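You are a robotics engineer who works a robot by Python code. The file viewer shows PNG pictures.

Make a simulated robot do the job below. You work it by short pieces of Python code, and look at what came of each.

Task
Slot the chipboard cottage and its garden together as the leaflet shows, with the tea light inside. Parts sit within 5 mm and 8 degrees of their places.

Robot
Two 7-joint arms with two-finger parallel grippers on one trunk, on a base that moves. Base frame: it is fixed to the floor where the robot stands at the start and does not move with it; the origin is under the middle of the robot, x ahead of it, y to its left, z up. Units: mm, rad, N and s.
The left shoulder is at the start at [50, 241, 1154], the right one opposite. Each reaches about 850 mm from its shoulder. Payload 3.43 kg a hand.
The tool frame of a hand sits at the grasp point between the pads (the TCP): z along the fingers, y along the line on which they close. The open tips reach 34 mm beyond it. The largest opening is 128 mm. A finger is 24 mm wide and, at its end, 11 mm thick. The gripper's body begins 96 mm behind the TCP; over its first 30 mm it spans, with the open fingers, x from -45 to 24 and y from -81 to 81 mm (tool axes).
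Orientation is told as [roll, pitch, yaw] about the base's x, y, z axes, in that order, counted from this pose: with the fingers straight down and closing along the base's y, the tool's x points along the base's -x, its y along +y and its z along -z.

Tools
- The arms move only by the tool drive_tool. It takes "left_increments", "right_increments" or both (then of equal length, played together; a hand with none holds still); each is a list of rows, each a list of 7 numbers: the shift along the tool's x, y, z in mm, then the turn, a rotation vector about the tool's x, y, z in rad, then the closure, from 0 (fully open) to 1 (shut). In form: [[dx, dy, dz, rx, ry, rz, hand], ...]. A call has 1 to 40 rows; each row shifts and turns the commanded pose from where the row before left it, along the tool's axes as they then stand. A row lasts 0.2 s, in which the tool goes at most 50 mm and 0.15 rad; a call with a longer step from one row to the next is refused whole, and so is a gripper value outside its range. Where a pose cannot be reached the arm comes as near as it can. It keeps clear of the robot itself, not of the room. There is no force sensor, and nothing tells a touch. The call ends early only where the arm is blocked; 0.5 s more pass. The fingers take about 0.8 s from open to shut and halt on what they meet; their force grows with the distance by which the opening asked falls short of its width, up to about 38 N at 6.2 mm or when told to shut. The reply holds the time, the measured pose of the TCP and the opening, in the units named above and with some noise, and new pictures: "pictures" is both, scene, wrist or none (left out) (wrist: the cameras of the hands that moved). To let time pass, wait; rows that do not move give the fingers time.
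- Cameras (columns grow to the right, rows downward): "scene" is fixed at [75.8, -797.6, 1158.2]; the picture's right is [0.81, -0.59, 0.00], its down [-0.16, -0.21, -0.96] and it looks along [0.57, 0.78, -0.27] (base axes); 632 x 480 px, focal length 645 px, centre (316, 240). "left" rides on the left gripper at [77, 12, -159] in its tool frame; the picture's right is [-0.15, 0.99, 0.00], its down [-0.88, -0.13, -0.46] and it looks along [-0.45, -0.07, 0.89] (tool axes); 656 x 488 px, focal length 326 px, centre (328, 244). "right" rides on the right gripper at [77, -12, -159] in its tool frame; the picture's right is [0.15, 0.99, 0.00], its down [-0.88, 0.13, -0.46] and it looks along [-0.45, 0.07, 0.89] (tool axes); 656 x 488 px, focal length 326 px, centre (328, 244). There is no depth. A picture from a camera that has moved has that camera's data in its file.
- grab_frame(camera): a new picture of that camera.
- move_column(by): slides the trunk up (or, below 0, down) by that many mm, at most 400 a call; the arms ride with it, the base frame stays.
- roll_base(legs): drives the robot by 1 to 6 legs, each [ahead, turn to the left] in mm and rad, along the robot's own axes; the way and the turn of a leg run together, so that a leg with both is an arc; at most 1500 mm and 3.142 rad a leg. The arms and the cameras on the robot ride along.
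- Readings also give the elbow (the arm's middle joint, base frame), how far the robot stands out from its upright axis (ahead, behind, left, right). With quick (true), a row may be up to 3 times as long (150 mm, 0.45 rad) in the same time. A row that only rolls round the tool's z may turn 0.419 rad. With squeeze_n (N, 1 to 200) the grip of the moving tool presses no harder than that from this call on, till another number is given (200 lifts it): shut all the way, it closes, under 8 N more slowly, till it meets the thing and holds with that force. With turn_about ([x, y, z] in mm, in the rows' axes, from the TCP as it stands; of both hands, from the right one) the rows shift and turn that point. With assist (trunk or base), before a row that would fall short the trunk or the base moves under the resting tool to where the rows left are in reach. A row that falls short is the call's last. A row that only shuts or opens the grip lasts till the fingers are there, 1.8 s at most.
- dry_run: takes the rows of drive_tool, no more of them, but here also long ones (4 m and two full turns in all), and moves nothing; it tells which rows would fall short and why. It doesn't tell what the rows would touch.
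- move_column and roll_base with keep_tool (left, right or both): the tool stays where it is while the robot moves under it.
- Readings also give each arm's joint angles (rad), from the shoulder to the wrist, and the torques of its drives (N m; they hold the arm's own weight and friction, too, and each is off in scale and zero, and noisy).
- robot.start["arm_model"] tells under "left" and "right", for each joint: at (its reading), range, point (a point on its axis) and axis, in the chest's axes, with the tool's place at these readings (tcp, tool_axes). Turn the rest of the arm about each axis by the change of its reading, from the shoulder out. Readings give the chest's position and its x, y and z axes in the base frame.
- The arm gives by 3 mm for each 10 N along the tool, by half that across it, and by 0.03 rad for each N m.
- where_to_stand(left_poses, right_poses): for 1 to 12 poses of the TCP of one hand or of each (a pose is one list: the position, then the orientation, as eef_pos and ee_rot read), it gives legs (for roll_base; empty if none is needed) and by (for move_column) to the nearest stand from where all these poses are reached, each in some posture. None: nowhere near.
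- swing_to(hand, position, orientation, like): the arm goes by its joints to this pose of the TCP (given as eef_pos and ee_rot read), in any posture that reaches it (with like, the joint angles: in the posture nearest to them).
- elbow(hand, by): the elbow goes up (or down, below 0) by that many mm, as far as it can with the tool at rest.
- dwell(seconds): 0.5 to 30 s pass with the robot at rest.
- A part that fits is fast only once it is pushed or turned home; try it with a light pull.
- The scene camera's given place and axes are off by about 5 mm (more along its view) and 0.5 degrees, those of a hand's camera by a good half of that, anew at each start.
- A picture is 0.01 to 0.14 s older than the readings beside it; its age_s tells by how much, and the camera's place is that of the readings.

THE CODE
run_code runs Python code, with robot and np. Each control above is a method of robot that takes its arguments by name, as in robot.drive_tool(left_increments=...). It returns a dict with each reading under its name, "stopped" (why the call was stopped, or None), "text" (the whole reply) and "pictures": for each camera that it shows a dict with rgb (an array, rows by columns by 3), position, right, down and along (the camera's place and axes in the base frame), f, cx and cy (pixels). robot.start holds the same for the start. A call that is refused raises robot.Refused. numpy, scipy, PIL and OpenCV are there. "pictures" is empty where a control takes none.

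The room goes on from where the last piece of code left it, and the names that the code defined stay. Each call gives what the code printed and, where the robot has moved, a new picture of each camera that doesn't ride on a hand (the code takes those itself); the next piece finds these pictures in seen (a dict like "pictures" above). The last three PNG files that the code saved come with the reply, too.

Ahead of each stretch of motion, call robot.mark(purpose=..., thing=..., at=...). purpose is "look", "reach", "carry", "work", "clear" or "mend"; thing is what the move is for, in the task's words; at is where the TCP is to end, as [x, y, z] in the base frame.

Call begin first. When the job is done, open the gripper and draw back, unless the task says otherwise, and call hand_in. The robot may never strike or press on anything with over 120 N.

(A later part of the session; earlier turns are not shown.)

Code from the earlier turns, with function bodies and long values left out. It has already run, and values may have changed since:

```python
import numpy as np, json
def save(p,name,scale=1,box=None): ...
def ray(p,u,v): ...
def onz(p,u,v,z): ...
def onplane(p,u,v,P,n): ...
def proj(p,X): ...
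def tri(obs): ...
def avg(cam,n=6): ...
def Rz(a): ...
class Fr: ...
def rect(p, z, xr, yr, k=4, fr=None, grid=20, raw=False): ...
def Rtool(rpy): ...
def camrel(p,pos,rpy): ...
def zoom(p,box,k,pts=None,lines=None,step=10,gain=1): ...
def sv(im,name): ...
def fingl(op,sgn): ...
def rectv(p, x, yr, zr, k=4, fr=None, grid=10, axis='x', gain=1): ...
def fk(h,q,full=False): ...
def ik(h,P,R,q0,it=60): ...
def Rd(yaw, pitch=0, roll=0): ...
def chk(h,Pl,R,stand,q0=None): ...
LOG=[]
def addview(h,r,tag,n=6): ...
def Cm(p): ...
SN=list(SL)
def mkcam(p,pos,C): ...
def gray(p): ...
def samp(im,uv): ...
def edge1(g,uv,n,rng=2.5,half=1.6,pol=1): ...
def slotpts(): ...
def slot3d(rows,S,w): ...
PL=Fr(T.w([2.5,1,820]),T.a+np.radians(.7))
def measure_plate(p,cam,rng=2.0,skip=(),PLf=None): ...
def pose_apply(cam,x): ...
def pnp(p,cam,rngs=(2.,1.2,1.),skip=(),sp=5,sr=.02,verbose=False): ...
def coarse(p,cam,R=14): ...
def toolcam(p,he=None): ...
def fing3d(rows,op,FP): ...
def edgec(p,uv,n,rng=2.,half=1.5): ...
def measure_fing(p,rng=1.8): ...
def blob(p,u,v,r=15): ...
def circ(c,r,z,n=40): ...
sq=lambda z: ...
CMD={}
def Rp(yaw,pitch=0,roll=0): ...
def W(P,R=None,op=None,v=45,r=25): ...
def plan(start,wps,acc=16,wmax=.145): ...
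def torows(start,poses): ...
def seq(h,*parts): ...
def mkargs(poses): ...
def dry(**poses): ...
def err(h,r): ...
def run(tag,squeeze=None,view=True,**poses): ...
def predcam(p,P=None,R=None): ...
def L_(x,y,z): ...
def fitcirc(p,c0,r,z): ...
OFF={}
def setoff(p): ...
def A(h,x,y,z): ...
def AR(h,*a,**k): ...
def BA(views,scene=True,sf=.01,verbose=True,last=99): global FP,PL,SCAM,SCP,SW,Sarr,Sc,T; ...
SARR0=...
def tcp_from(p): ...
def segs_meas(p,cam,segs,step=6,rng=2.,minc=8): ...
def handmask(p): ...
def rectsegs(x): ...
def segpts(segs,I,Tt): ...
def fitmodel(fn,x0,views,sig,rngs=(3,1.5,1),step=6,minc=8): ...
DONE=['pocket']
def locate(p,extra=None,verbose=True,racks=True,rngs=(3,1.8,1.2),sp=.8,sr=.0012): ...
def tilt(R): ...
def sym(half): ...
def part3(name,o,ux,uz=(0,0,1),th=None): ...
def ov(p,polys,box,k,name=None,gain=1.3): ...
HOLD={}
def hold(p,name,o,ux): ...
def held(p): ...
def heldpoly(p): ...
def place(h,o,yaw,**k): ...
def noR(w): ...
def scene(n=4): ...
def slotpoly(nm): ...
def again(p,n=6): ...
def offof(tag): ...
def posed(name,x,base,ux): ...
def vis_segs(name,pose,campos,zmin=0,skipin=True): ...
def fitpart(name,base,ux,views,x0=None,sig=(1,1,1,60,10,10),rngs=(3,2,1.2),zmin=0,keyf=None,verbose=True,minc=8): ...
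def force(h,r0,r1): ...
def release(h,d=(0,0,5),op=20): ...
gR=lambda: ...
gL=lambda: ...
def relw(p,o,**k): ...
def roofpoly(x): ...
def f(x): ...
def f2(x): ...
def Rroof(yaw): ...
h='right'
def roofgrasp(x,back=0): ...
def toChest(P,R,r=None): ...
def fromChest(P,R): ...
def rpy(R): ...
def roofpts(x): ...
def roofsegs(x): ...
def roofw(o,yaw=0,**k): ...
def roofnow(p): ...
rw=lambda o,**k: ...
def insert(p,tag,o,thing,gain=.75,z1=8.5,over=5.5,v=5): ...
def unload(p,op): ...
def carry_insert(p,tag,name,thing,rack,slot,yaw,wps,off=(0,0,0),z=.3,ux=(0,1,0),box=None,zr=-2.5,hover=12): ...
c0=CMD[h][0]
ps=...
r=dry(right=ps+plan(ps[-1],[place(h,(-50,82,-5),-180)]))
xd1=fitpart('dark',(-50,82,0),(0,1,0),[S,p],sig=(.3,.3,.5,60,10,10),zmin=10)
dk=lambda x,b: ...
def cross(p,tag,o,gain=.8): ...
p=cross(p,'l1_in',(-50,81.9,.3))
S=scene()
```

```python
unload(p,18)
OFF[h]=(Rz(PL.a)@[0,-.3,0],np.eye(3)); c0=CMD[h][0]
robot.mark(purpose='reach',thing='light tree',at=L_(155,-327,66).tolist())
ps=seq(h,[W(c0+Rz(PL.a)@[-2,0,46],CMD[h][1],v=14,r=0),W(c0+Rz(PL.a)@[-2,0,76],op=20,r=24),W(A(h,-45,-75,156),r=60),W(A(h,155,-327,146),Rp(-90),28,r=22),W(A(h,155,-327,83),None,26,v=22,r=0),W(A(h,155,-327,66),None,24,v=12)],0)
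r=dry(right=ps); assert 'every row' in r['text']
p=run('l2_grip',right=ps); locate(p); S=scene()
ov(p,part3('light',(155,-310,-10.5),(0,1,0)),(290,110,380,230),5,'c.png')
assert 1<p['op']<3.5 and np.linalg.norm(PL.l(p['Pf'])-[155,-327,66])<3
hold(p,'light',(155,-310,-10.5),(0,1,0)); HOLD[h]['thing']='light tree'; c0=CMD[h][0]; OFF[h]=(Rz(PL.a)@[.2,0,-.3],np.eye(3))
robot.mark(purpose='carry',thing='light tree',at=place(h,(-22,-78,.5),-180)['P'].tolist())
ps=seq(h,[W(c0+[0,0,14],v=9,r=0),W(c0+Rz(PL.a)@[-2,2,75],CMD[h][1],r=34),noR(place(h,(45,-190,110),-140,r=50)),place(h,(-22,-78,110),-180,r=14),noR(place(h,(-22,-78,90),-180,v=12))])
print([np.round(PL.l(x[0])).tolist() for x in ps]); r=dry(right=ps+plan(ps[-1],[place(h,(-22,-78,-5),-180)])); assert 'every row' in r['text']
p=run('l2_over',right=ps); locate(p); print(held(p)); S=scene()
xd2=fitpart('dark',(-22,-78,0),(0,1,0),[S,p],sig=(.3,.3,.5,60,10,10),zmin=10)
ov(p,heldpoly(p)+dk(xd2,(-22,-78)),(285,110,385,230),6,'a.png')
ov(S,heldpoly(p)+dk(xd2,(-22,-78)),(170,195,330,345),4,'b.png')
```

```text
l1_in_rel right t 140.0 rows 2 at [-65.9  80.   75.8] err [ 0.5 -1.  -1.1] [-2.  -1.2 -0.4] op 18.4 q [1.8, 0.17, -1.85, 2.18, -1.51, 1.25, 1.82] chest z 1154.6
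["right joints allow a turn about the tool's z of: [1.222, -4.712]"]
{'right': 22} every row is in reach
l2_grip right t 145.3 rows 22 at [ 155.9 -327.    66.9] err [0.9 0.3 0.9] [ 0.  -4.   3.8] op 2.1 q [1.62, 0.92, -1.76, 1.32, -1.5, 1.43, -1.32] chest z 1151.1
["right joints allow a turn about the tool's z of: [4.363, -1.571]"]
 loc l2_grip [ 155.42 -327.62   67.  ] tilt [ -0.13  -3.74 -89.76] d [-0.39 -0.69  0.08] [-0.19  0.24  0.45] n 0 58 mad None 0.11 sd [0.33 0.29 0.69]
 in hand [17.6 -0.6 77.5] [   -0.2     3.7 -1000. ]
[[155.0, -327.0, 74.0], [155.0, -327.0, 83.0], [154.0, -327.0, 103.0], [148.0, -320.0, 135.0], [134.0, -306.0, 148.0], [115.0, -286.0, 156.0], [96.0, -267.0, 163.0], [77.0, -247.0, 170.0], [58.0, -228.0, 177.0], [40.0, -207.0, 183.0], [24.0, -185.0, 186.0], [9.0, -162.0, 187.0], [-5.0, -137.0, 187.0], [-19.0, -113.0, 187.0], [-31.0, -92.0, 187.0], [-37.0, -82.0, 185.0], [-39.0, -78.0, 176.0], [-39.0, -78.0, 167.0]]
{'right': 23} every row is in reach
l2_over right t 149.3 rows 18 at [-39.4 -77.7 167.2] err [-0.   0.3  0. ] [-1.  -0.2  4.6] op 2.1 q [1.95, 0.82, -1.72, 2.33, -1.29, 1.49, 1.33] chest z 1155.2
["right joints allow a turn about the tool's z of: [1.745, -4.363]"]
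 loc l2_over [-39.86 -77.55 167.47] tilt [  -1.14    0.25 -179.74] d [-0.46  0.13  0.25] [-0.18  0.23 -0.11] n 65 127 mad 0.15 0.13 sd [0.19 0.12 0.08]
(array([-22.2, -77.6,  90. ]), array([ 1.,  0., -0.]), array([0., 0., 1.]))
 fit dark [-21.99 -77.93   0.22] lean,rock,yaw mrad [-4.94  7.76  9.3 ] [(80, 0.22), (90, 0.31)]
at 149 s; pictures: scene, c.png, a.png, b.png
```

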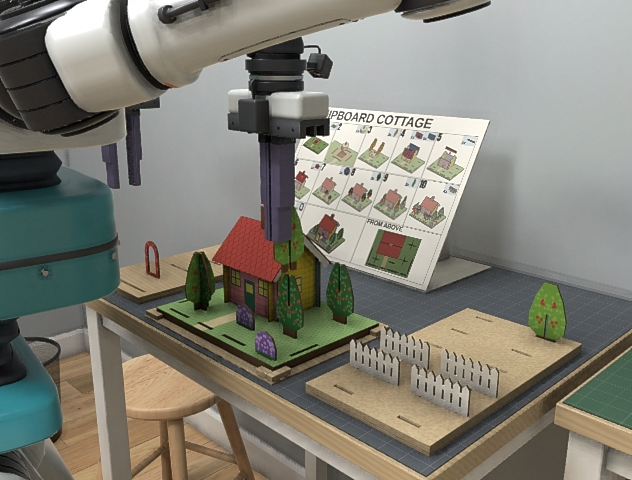

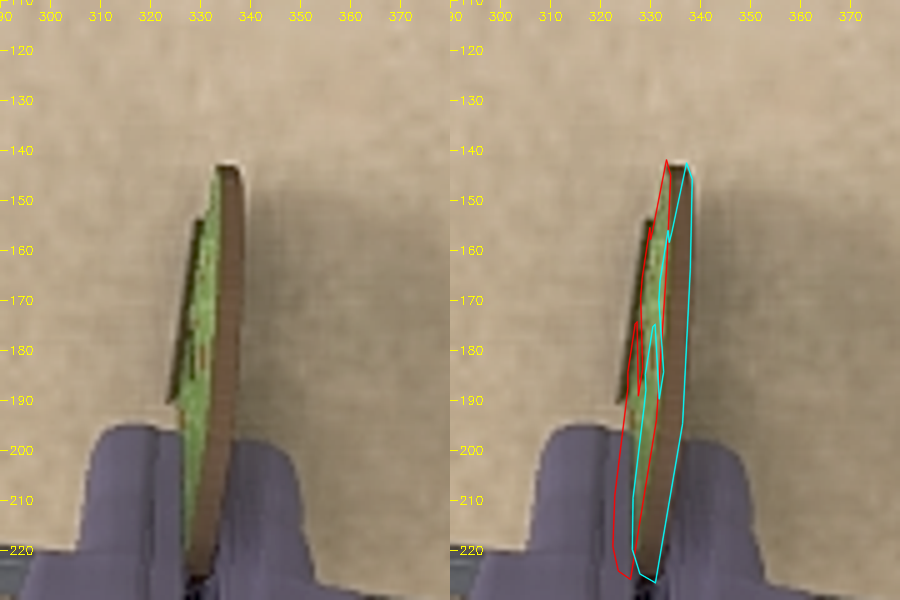

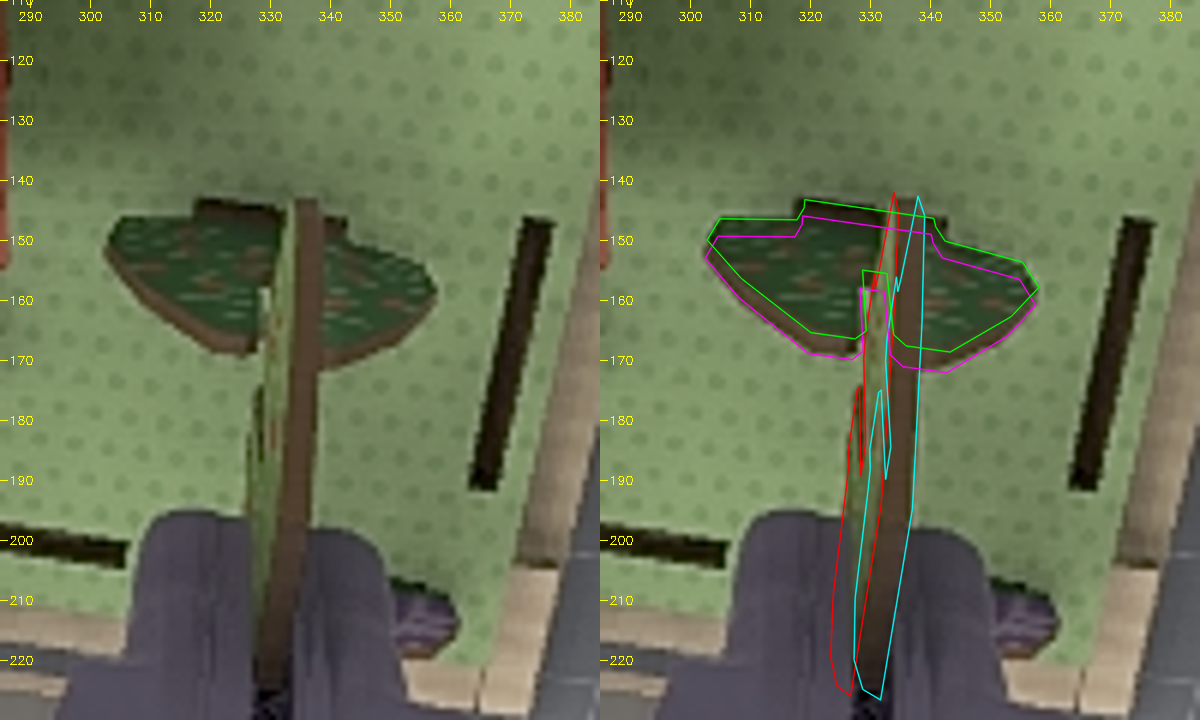

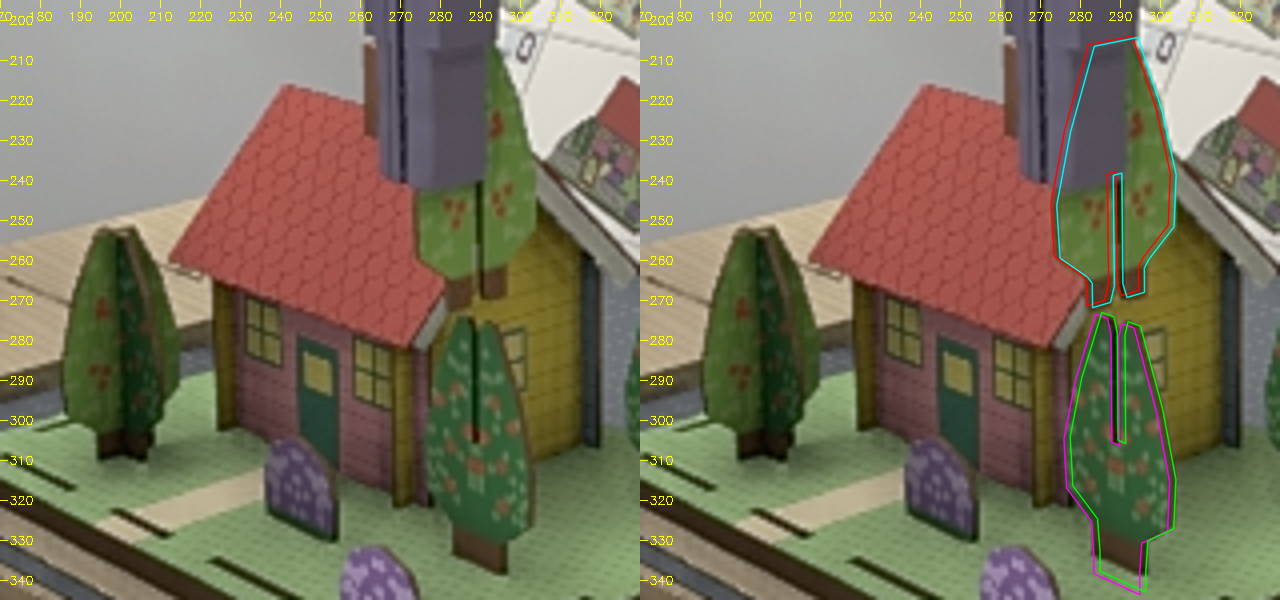

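```python
p=cross(p,'l2_in',(-22.1,-78.0,.3),gain=.7); S=scene()
ov(p,heldpoly(p)+dk(xd2,(-22,-78)),(280,110,390,240),5,'a.png')
ov(S,heldpoly(p)+dk(xd2,(-22,-78)),(250,255,330,345),7,'b.png')
```

```text
l2_in right t 152.3 rows 14 at [-40.3 -78.8  77.4] err [-1.  -0.5  4.7] [-3.  -5.2  2.6] op 2.1 q [1.77, 0.8, -1.89, 2.35, -1.6, 1.35, 1.39] chest z 1154.0
["right joints allow a turn about the tool's z of: [1.571, -4.363]"]
 loc l2_in [-40.06 -78.21  78.68] tilt [  -1.68   -6.12 -179.72] d [0.14 0.65 1.26] [ 1.44 -0.91  2.29] n 57 69 mad 0.11 0.17 sd [0.12 0.07 0.1 ]
 held [-22.  -78.3   1.3] force [-0.3 -2.2 13.8]
at 152 s; pictures: scene, a.png, b.png
```

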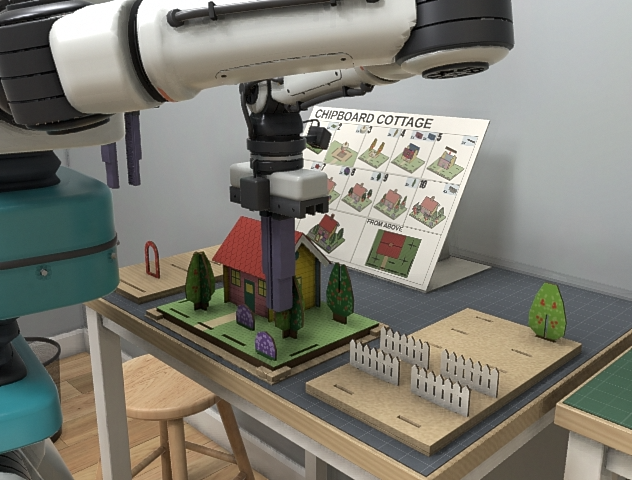

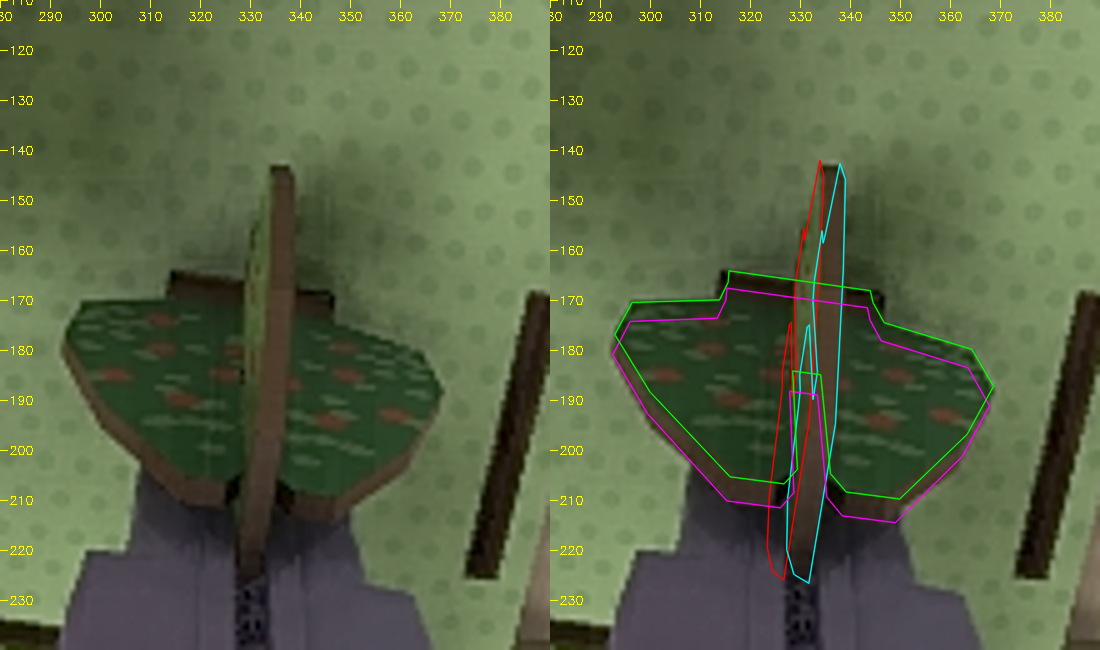

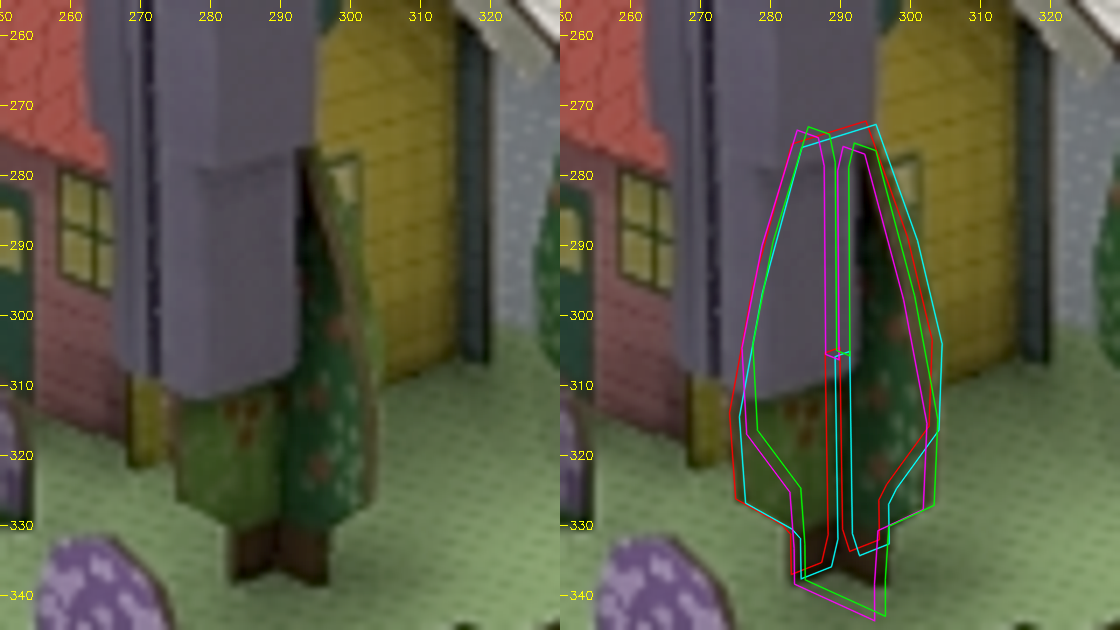

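```python
unload(p,18)
OFF[h]=(Rz(PL.a)@[-.3,0,0],np.eye(3)); c0=CMD[h][0]
robot.mark(purpose='reach',thing='light tree',at=L_(215,-327,66).tolist())
ps=seq(h,[W(c0+Rz(PL.a)@[-2,0,46],CMD[h][1],v=14,r=0),W(c0+Rz(PL.a)@[-2,0,74],op=20,r=24),W(A(h,215,-327,146),Rp(-90),28,r=22),W(A(h,215,-327,83),None,26,v=22,r=0),W(A(h,215,-327,66),None,24,v=12)],0)
r=dry(right=ps); assert 'every row' in r['text']
p=run('l3_grip',right=ps); locate(p); S=scene()
ov(p,part3('light',(215,-310,-10.5),(0,1,0)),(290,110,380,230),5,'c.png')
assert 1<p['op']<3.5 and np.linalg.norm(PL.l(p['Pf'])-[215,-327,66])<3
hold(p,'light',(215,-310,-10.5),(0,1,0)); HOLD[h]['thing']='light tree'; c0=CMD[h][0]; OFF[h]=(Rz(PL.a)@[.2,0,-.3],np.eye(3))
robot.mark(purpose='carry',thing='light tree',at=place(h,(58,-90,.5),-180)['P'].tolist())
ps=seq(h,[W(c0+[0,0,14],v=9,r=0),W(c0+Rz(PL.a)@[-2,2,60],CMD[h][1],r=30),noR(place(h,(115,-190,110),-140,r=50)),place(h,(58,-90,110),-180,r=14),noR(place(h,(58,-90,90),-180,v=12))])
print([np.round(PL.l(x[0])).tolist() for x in ps]); r=dry(right=ps+plan(ps[-1],[place(h,(58,-90,-5),-180)])); assert 'every row' in r['text']
p=run('l3_over',right=ps); locate(p); print(held(p)); S=scene()
xd3=fitpart('dark',(58,-90,0),(0,1,0),[S,p],sig=(.3,.3,.5,60,10,10),zmin=10)
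ov(p,heldpoly(p)+dk(xd3,(58,-90)),(285,110,385,230),6,'a.png')
ov(S,heldpoly(p)+dk(xd3,(58,-90)),(255,185,375,345),5,'b.png')
```

```text
l2_in_rel right t 153.2 rows 2 at [-39.8 -79.1  77.5] err [-0.5 -0.5 -1. ] [3.  0.9 3.6] op 18.0 q [1.77, 0.8, -1.88, 2.35, -1.59, 1.35, 1.38] chest z 1154.9
["right joints allow a turn about the tool's z of: [1.571, -4.363]"]
{'right': 21} every row is in reach
l3_grip right t 158.1 rows 21 at [ 214.7 -327.9   68.6] err [-0.  -0.9  2.6] [-2.   3.  -2.2] op 2.1 q [1.59, 0.69, -1.76, 0.94, -1.46, 1.44, -1.47] chest z 1153.4
["right joints allow a turn about the tool's z of: [4.538, -1.396]"]
 loc l3_grip [ 215.18 -327.84   68.66] tilt [ -2.02   3.19 -90.07] d [0.47 0.12 0.04] [-0.05  0.18  0.9 ] n 0 52 mad None 0.1 sd [0.18 0.33 0.73]
 in hand [18.   0.1 79.1] [   -2.     -3.2 -1000. ]
[[215.0, -327.0, 74.0], [215.0, -327.0, 84.0], [213.0, -326.0, 107.0], [204.0, -315.0, 130.0], [187.0, -297.0, 140.0], [170.0, -277.0, 150.0], [153.0, -258.0, 160.0], [135.0, -239.0, 170.0], [118.0, -219.0, 179.0], [102.0, -198.0, 185.0], [88.0, -175.0, 188.0], [74.0, -151.0, 189.0], [61.0, -127.0, 189.0], [49.0, -106.0, 189.0], [43.0, -94.0, 187.0], [40.0, -90.0, 178.0], [40.0, -90.0, 169.0]]
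{'right': 22} every row is in reach
l3_over right t 161.9 rows 17 at [ 39.5 -89.8 169.6] err [-0.9  0.2  0.8] [3.  2.  3.6] op 2.3 q [1.92, 0.75, -1.76, 2.03, -1.31, 1.51, 1.1] chest z 1153.8
["right joints allow a turn about the tool's z of: [1.92, -4.014]"]
 loc l3_over [ 39.09 -90.28 169.13] tilt [   1.29    5.03 -179.71] d [-0.3  -0.56 -0.49] [-1.81  0.76  1.48] n 36 168 mad 0.13 0.11 sd [0.19 0.14 0.07]
(array([ 56.7, -90.1,  89.9]), array([ 1.,  0., -0.]), array([ 0., -0.,  1.]))
 fit dark [ 58.07 -90.51   0.2 ] lean,rock,yaw mrad [-5.47  9.28  8.01] [(90, 0.29), (98, 0.26)]
at 162 s; pictures: scene, c.png, a.png, b.png
```

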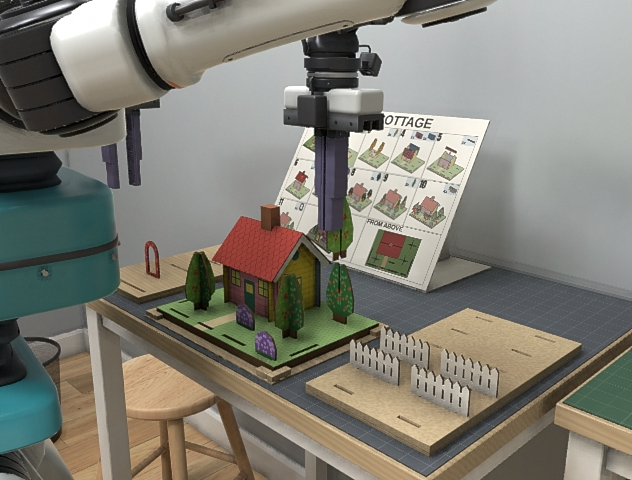

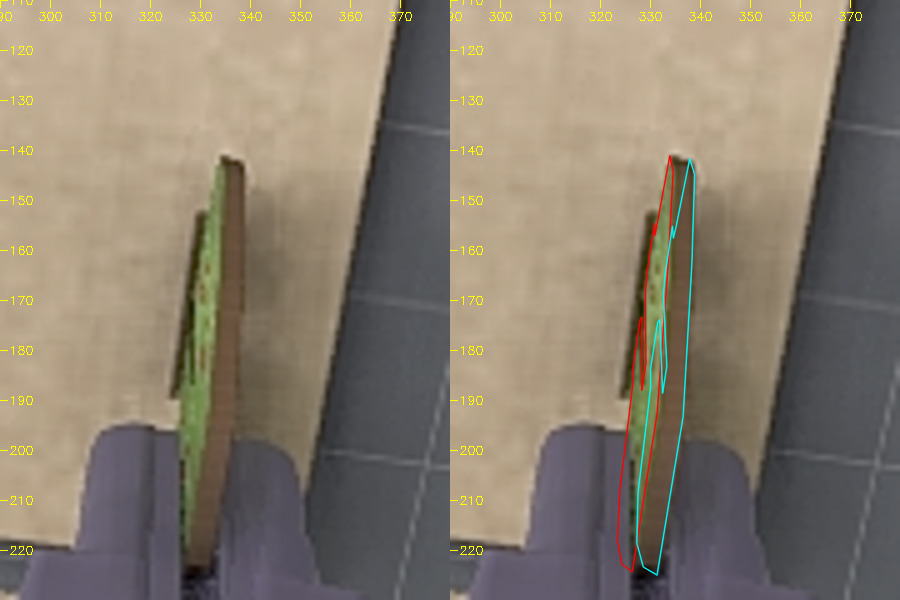

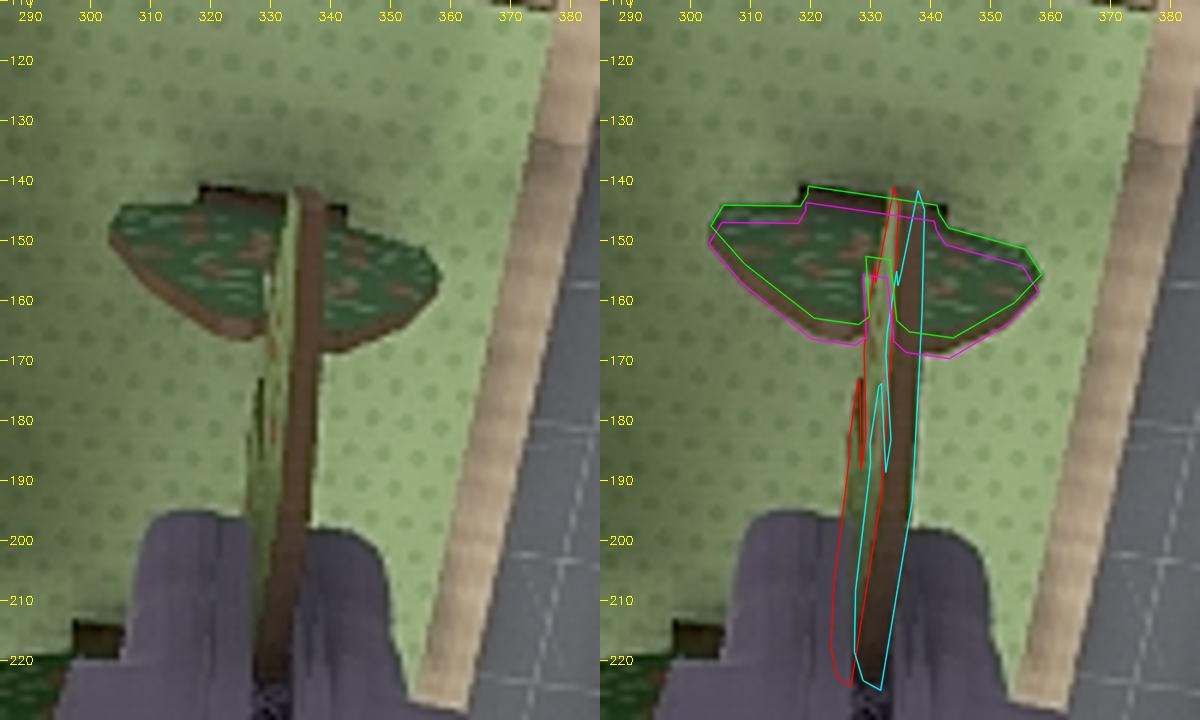

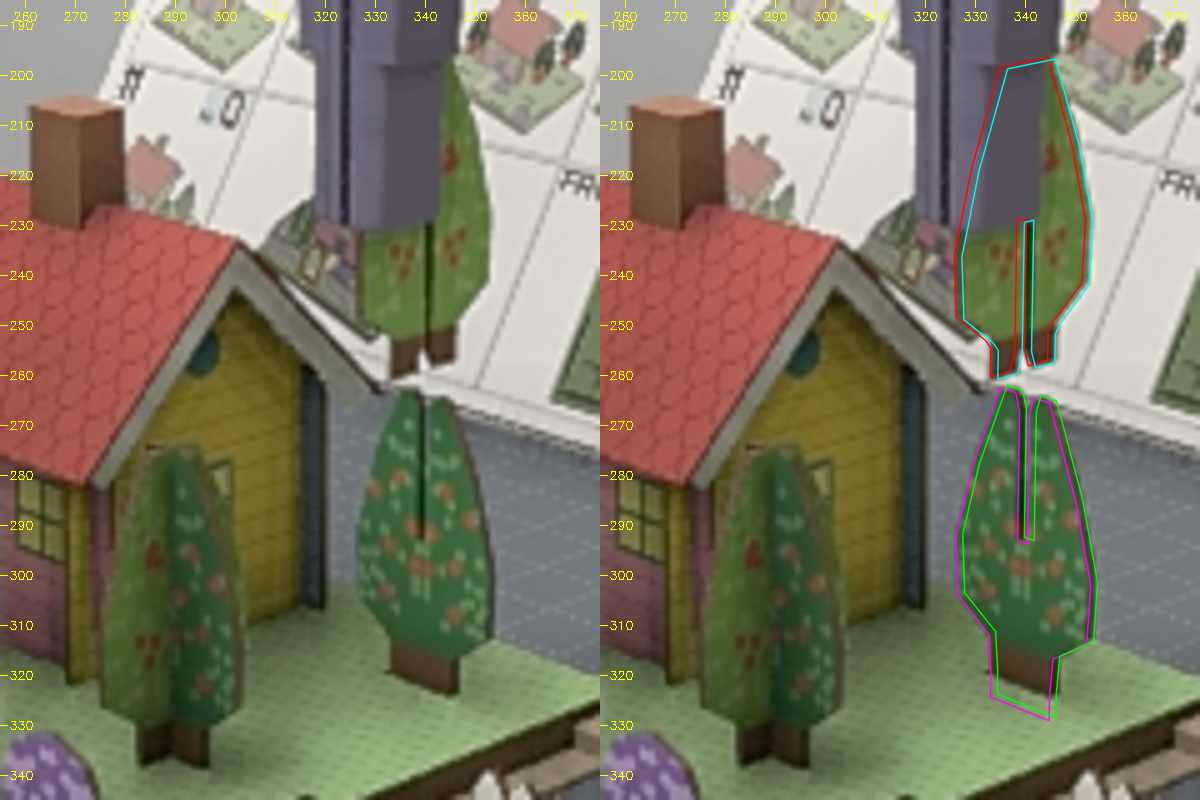

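```python
p=cross(p,'l3_in',(57.9,-90.1,.3),gain=.75); S=scene()
ov(p,heldpoly(p)+dk(xd3,(58,-90)),(280,110,390,240),5,'a.png')
ov(S,heldpoly(p)+dk(xd3,(58,-90)),(300,245,380,335),7,'b.png')
```

```text
l3_in right t 165.0 rows 14 at [ 39.7 -90.5  79.4] err [-1.6 -0.5  5. ] [ 1.  -2.   5.6] op 2.3 q [1.76, 0.74, -1.88, 2.05, -1.52, 1.35, 1.14] chest z 1154.3
["right joints allow a turn about the tool's z of: [1.745, -4.014]"]
 loc l3_in [ 39.66 -90.38  77.74] tilt [   2.35    0.3  -179.65] d [-0.02  0.12 -1.68] [1.3  0.49 0.54] n 0 61 mad None 0.11 sd [0.79 0.18 0.42]
 held [ 57.6 -90.1  -1.4] force [ 0.4 -0.1  6.6]
at 165 s; pictures: scene, a.png, b.png
```

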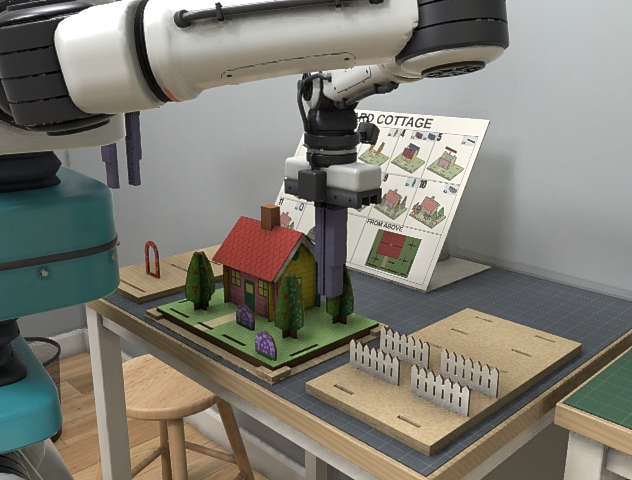

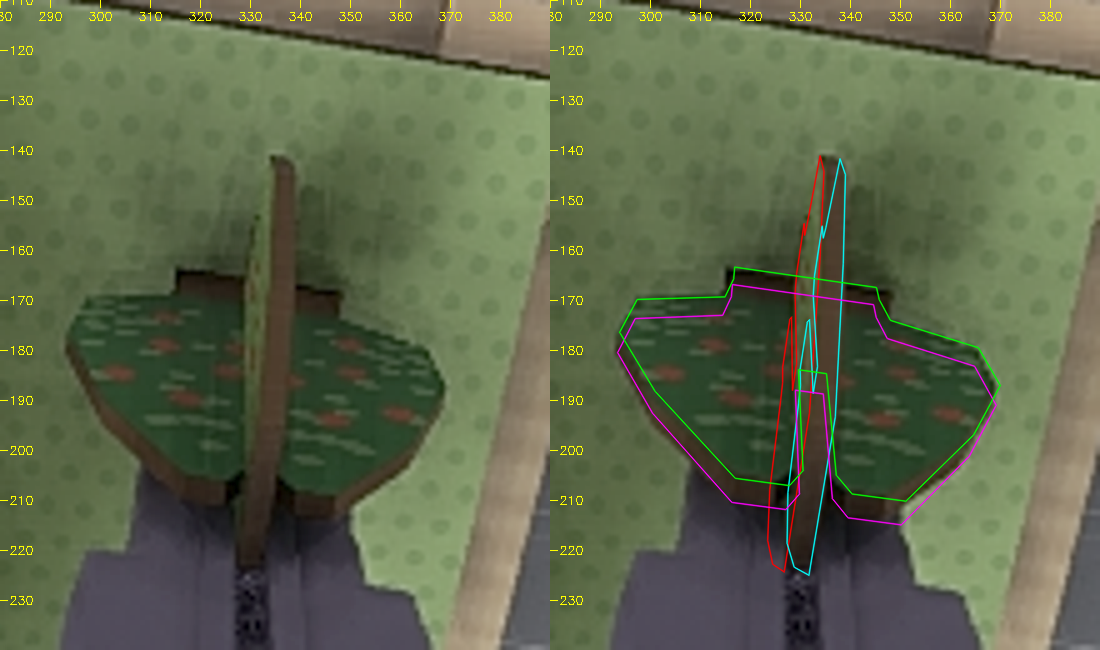

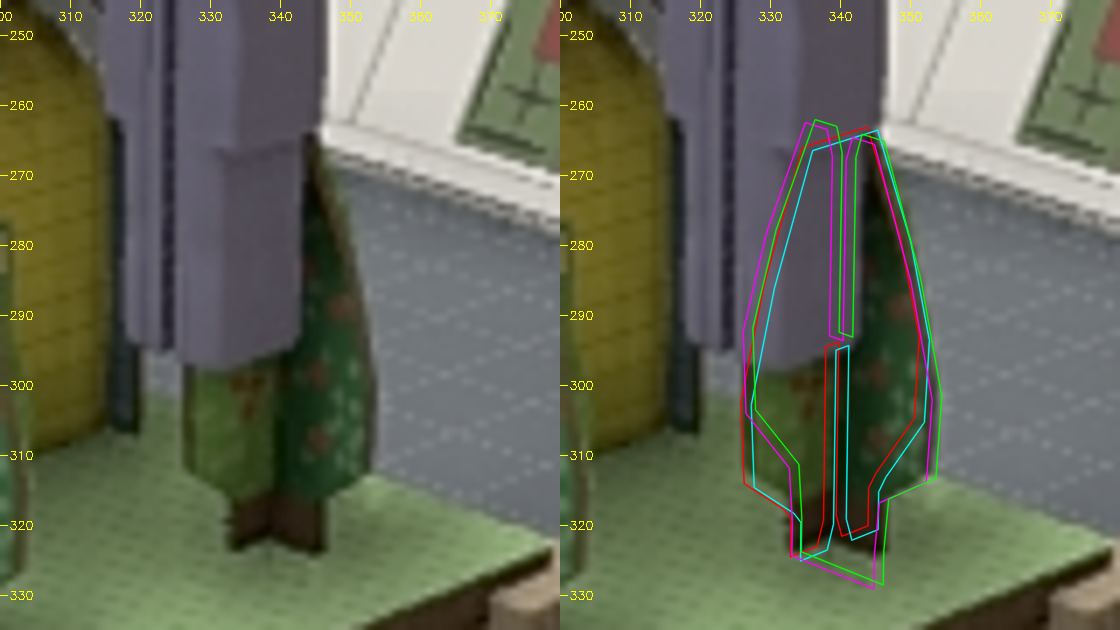

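```python
unload(p,18)
def pose(x,y,z,yaw): return [L_(x,y,z),Rp(yaw),0.]
base=[[CMD[h][0]+[0,0,80],CMD[h][1],0.],pose(-20,-204,120,-90),pose(-20,-204,46,-90),pose(-20,-204,130,-90)]
for nm,t in(('FL',[pose(-70,-120,135,-90),pose(-83,104,135,-90),pose(-83,104,43,-90)]),('L',[pose(-50,-60,160,-150),pose(-30,122,150,-180),pose(-30,122,43,-180)]),('FR',[pose(-75,-120,100,-90),pose(-83,-38,100,-90),pose(-83,-38,43,-90)]),('R',[pose(-44,-122,90,-180),pose(-44,-122,43,-180)])):
    print(nm,end=' '); dry(right=base+t)
print('arch',end=' '); dry(left=[pose(-20,265,150,90),pose(-20,265,76,90),pose(-20,265,150,90),pose(-83,160,170,90),pose(-83,25,150,90),pose(-83,25,72,90)])
```

```text
l3_in_rel right t 165.9 rows 2 at [ 40.4 -88.6  78.3] err [-0.9  1.4  0.8] [ 2.  -2.  -4.4] op 18.3 q [1.76, 0.74, -1.88, 2.05, -1.52, 1.34, 1.15] chest z 1154.9
["right joints allow a turn about the tool's z of: [1.92, -4.014]"]
FL {'right': 7} every row is in reach
L {'right': 7} every row is in reach
FR {'right': 7} every row is in reach
R {'right': 6} every row is in reach
arch {'left': 6} every row is in reach
at 166 s; pictures: scene
```

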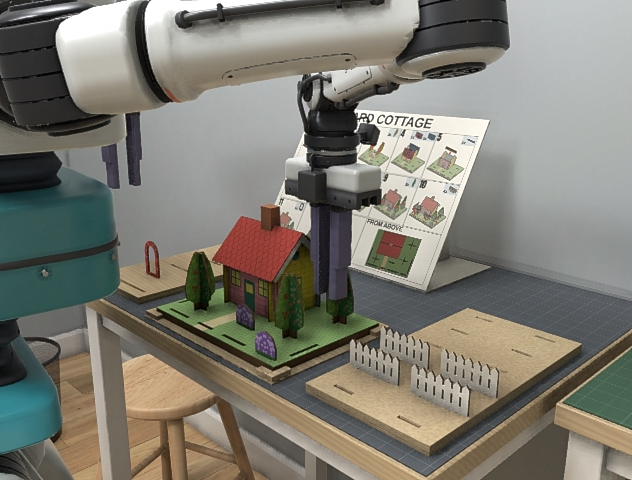

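```python
OFF[h]=(Rz(PL.a)@[0,0,0],np.eye(3)); c0=CMD[h][0]
robot.mark(purpose='reach',thing='fence',at=L_(-20,-204,46).tolist())
ps=seq(h,[W(c0+Rz(PL.a)@[-2,0,46],CMD[h][1],v=14,r=0),W(c0+Rz(PL.a)@[-2,0,68],op=20,r=20),W(A(h,-5,-175,140),r=30),W(A(h,-20,-204,100),Rp(-90),28,r=16),W(A(h,-20,-204,63),None,26,v=20,r=0),W(A(h,-20,-204,46),None,24,v=12)],0)
print([np.round(PL.l(x[0])).tolist() for x in ps]); r=dry(right=ps); assert 'every row' in r['text']
p=run('f1_grip',right=ps); locate(p); S=scene()
ov(p,part3('fence',(-20,-220,-2.5),(0,1,0)),(290,140,380,230),6,'c.png')
ov(S,part3('light',(58,-90,.3),(1,0,0))+part3('dark',(58,-90,0),(0,1,0)),(300,245,380,335),6,'b.png')
```

```text
[[41.0, -90.0, 89.0], [40.0, -90.0, 103.0], [40.0, -90.0, 117.0], [39.0, -90.0, 127.0], [39.0, -90.0, 137.0], [36.0, -97.0, 145.0], [29.0, -110.0, 144.0], [22.0, -124.0, 143.0], [14.0, -138.0, 142.0], [7.0, -152.0, 142.0], [0.0, -165.0, 139.0], [-6.0, -176.0, 133.0], [-11.0, -186.0, 124.0], [-15.0, -195.0, 112.0], [-18.0, -201.0, 102.0], [-20.0, -204.0, 88.0], [-20.0, -204.0, 68.0], [-20.0, -204.0, 55.0], [-20.0, -204.0, 46.0], [-20.0, -204.0, 46.0]]
{'right': 20} every row is in reach
f1_grip right t 170.6 rows 20 at [ -20.7 -204.2   46.7] err [-0.7 -0.2  0.7] [-3.   1.  -0.2] op 1.9 q [1.73, 1.19, -1.95, 2.24, -1.67, 1.36, -0.67] chest z 1149.8
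["right joints allow a turn about the tool's z of: [3.665, -2.269]"]
 loc f1_grip [ -19.67 -203.64   46.92] tilt [ -2.63   1.67 -89.97] d [0.93 0.69 0.2 ] [0.27 0.72 0.79] n 18 80 mad 0.14 0.12 sd [0.13 0.07 0.19]
at 171 s; pictures: scene, c.png, b.png
```

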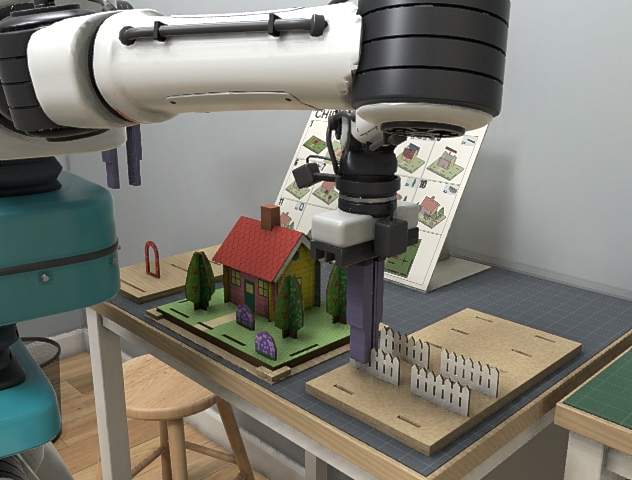

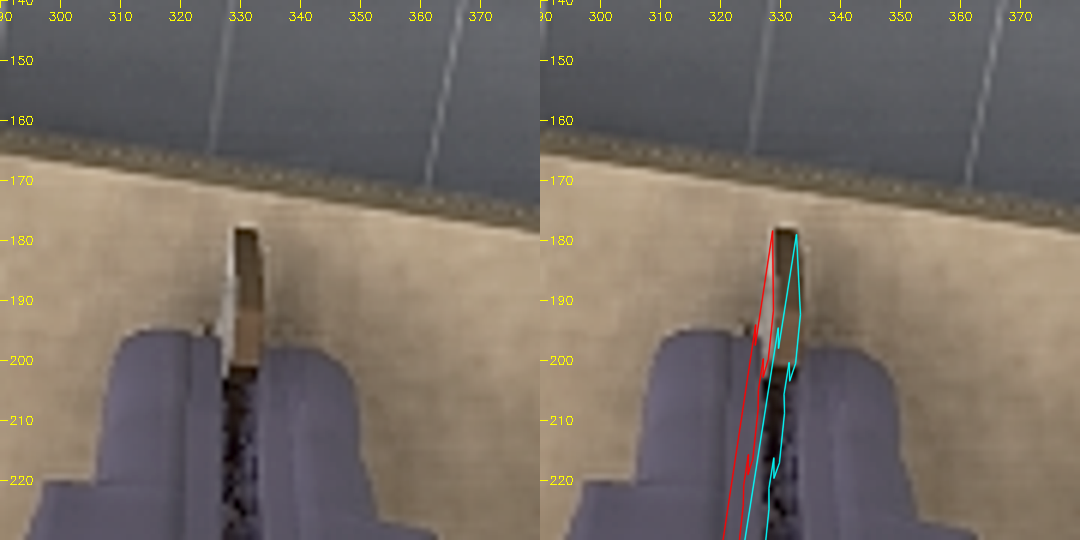

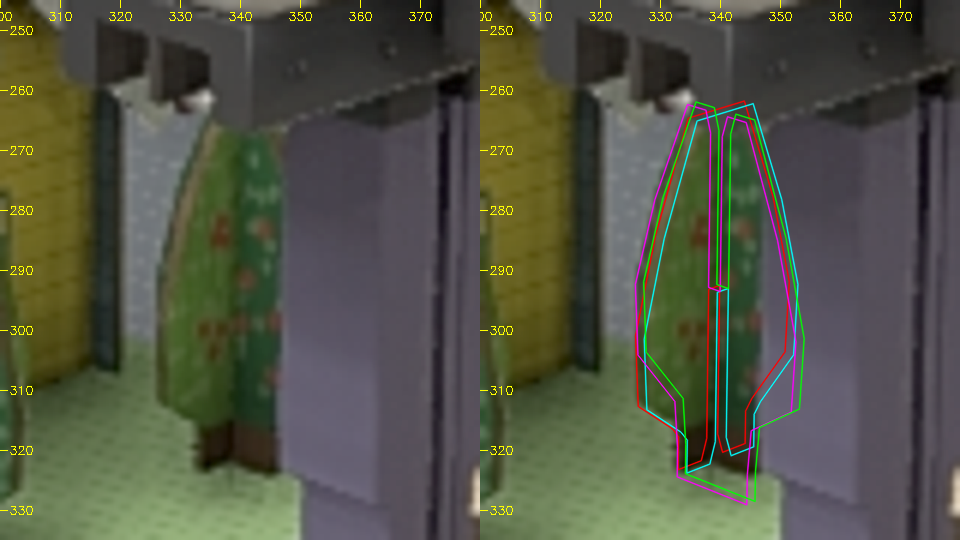

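```python
S=scene()
sv(zoom(S,(150,120,520,420),3),'a.png')
sv(zoom(p,(0,0,656,488),2),'b.png')
print(SN); print(np.round(SARR0,1))
import os; print([f for f in os.listdir('.') if f.endswith('png')], os.getcwd())
```

```text
['back', 'front', 'gabL', 'gabR', 'tree3', 'tree2', 'tree1', 'bush1', 'fenL', 'fenR', 'fenFL', 'arch', 'fenFR', 'bush2', 'pocket']
[[  75.   25.   63.]
 [  -5.   25.   63.]
 [  35.   75.   53.]
 [  35.  -25.   53.]
 [  58.  -90.   25.]
 [ -22.  -78.   25.]
 [ -50.   82.   25.]
 [ -46.  -16.   27.]
 [ -38.  122.   47.]
 [ -38. -122.   47.]
 [ -83.   88.   47.]
 [ -83.   25.   33.]
 [ -83.  -38.   47.]
 [ -83. -102.   27.]
 [  35.   25.   41.]]
['s0.png', 'a.png', 'c.png', 'l0.png', 'left.png', 'r0.png', 'b.png', 'right.png'] /workdir/runs/start0
at 171 s; pictures: a.png, b.png
```

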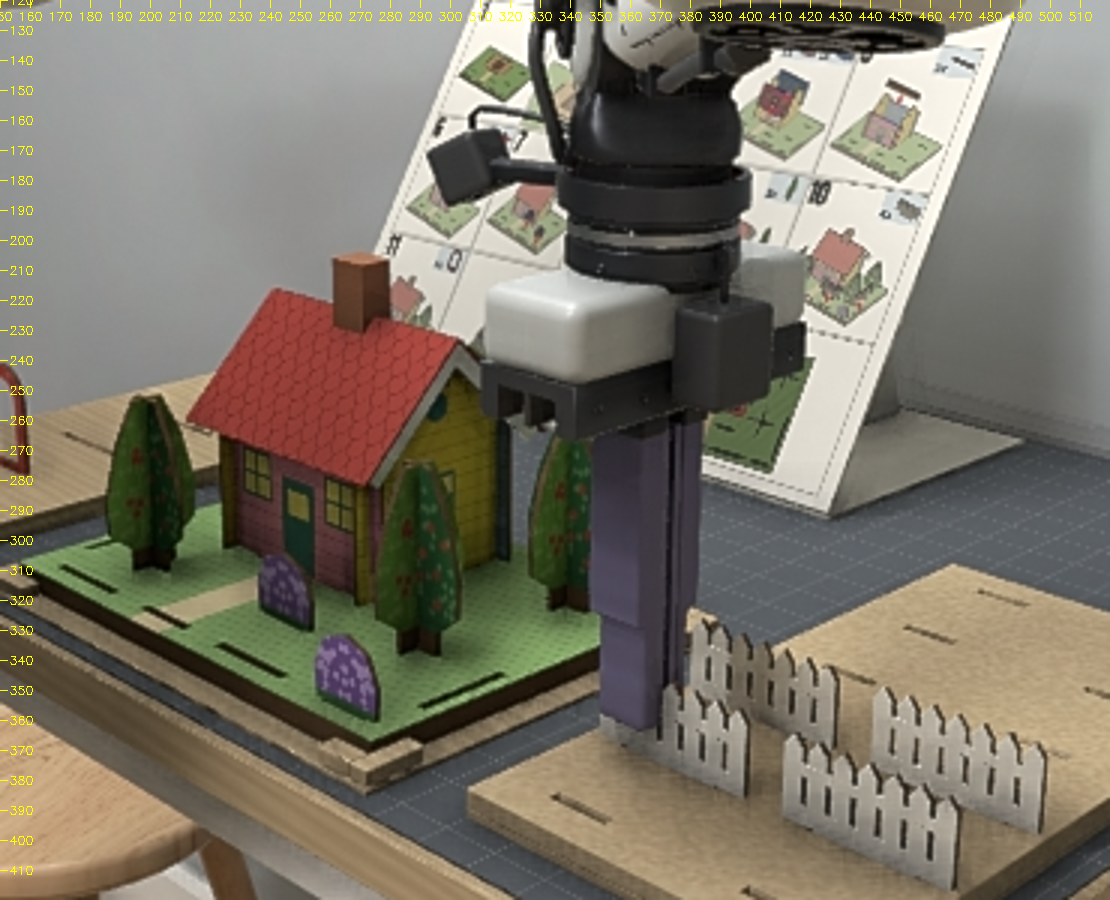

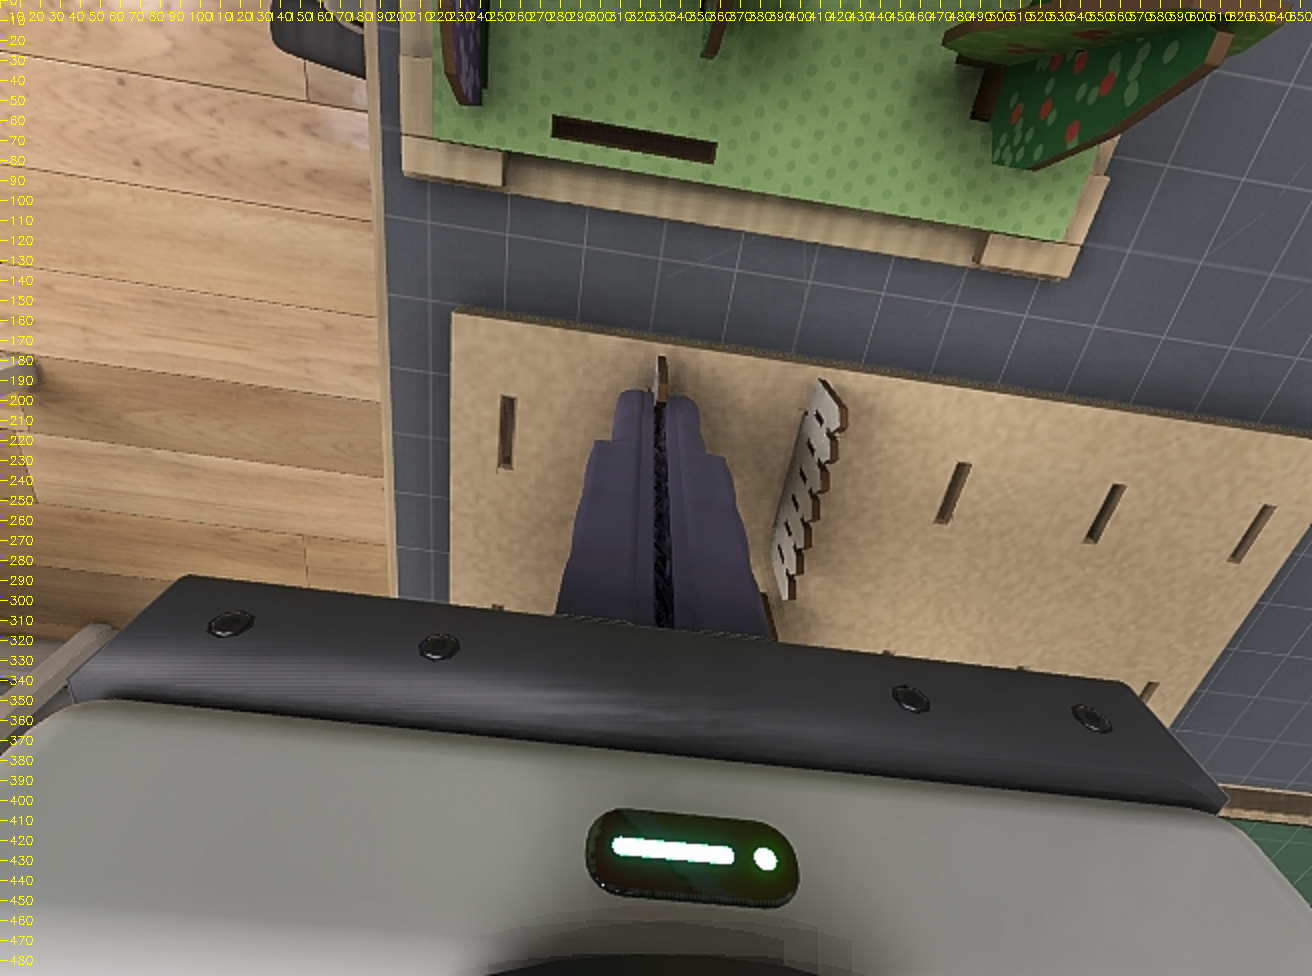

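```python
h='right'
p=carry_insert(p,'f1','fence','fence',(-20,-220),'fenFL',-90,
  wps=lambda c0:[W(c0+[0,0,14],v=9,r=0),W(c0+[0,0,62],CMD[h][1],r=24),noR(place(h,(-66,-140,85),-90,r=40)),place(h,(-83,20,85),-90,r=30),noR(place(h,(-83,88,85),-90,r=16))],off=(0,0,-.3))
```

```text
in hand [-16.2  -0.2  49.5] [   -2.6    -1.7 -1000. ]
[[-20.0, -204.0, 54.0], [-20.0, -204.0, 64.0], [-20.0, -204.0, 85.0], [-30.0, -187.0, 113.0], [-50.0, -150.0, 125.0], [-66.0, -110.0, 133.0], [-72.0, -67.0, 134.0], [-77.0, -24.0, 134.0], [-81.0, 20.0, 134.0], [-83.0, 62.0, 134.0], [-83.0, 92.0, 134.0], [-83.0, 103.0, 125.0], [-83.0, 104.0, 111.0], [-83.0, 104.0, 98.0], [-83.0, 104.0, 84.0], [-83.0, 104.0, 71.0], [-83.0, 104.0, 61.0]]
{'right': 17} every row is in reach
f1_over right t 174.4 rows 17 at [-82.3 105.   60.6] err [ 0.7  0.6 -0.5] [-0.4  1.  -0.2] op 1.9 q [1.76, 0.08, -1.84, 2.16, -1.55, 1.25, 0.34] chest z 1150.6
["right joints allow a turn about the tool's z of: [2.618, -3.316]"]
 loc f1_over [-83.06 104.36  60.56] tilt [ -3.03   1.01 -89.94] d [-0.69 -0.71 -0.05] [-0.03  0.    1.2 ] n 18 40 mad 0.15 0.18 sd [0.16 0.1  0.25]
[-83.1  88.   11.2]
f1_in right t 175.4 rows 4 at [-82.4 102.9  49.2] err [ 0.5 -1.5  4.5] [-1.4 -3.  -1.2] op 1.9 q [1.76, 0.06, -1.87, 2.16, -1.57, 1.23, 0.35] chest z 1147.8
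["right joints allow a turn about the tool's z of: [2.618, -3.316]"]
 loc f1_in [-83.02 103.75  49.12] tilt [ -3.82  -2.9  -90.  ] d [-0.76  0.8  -0.1 ] [0.16 0.13 1.22] n 18 38 mad 0.22 0.13 sd [0.14 0.09 0.24]
 held [-82.9  87.3  -0.3] force [-1.  -3.9 17.2]
at 175 s; pictures: scene, a.png, b.png
```

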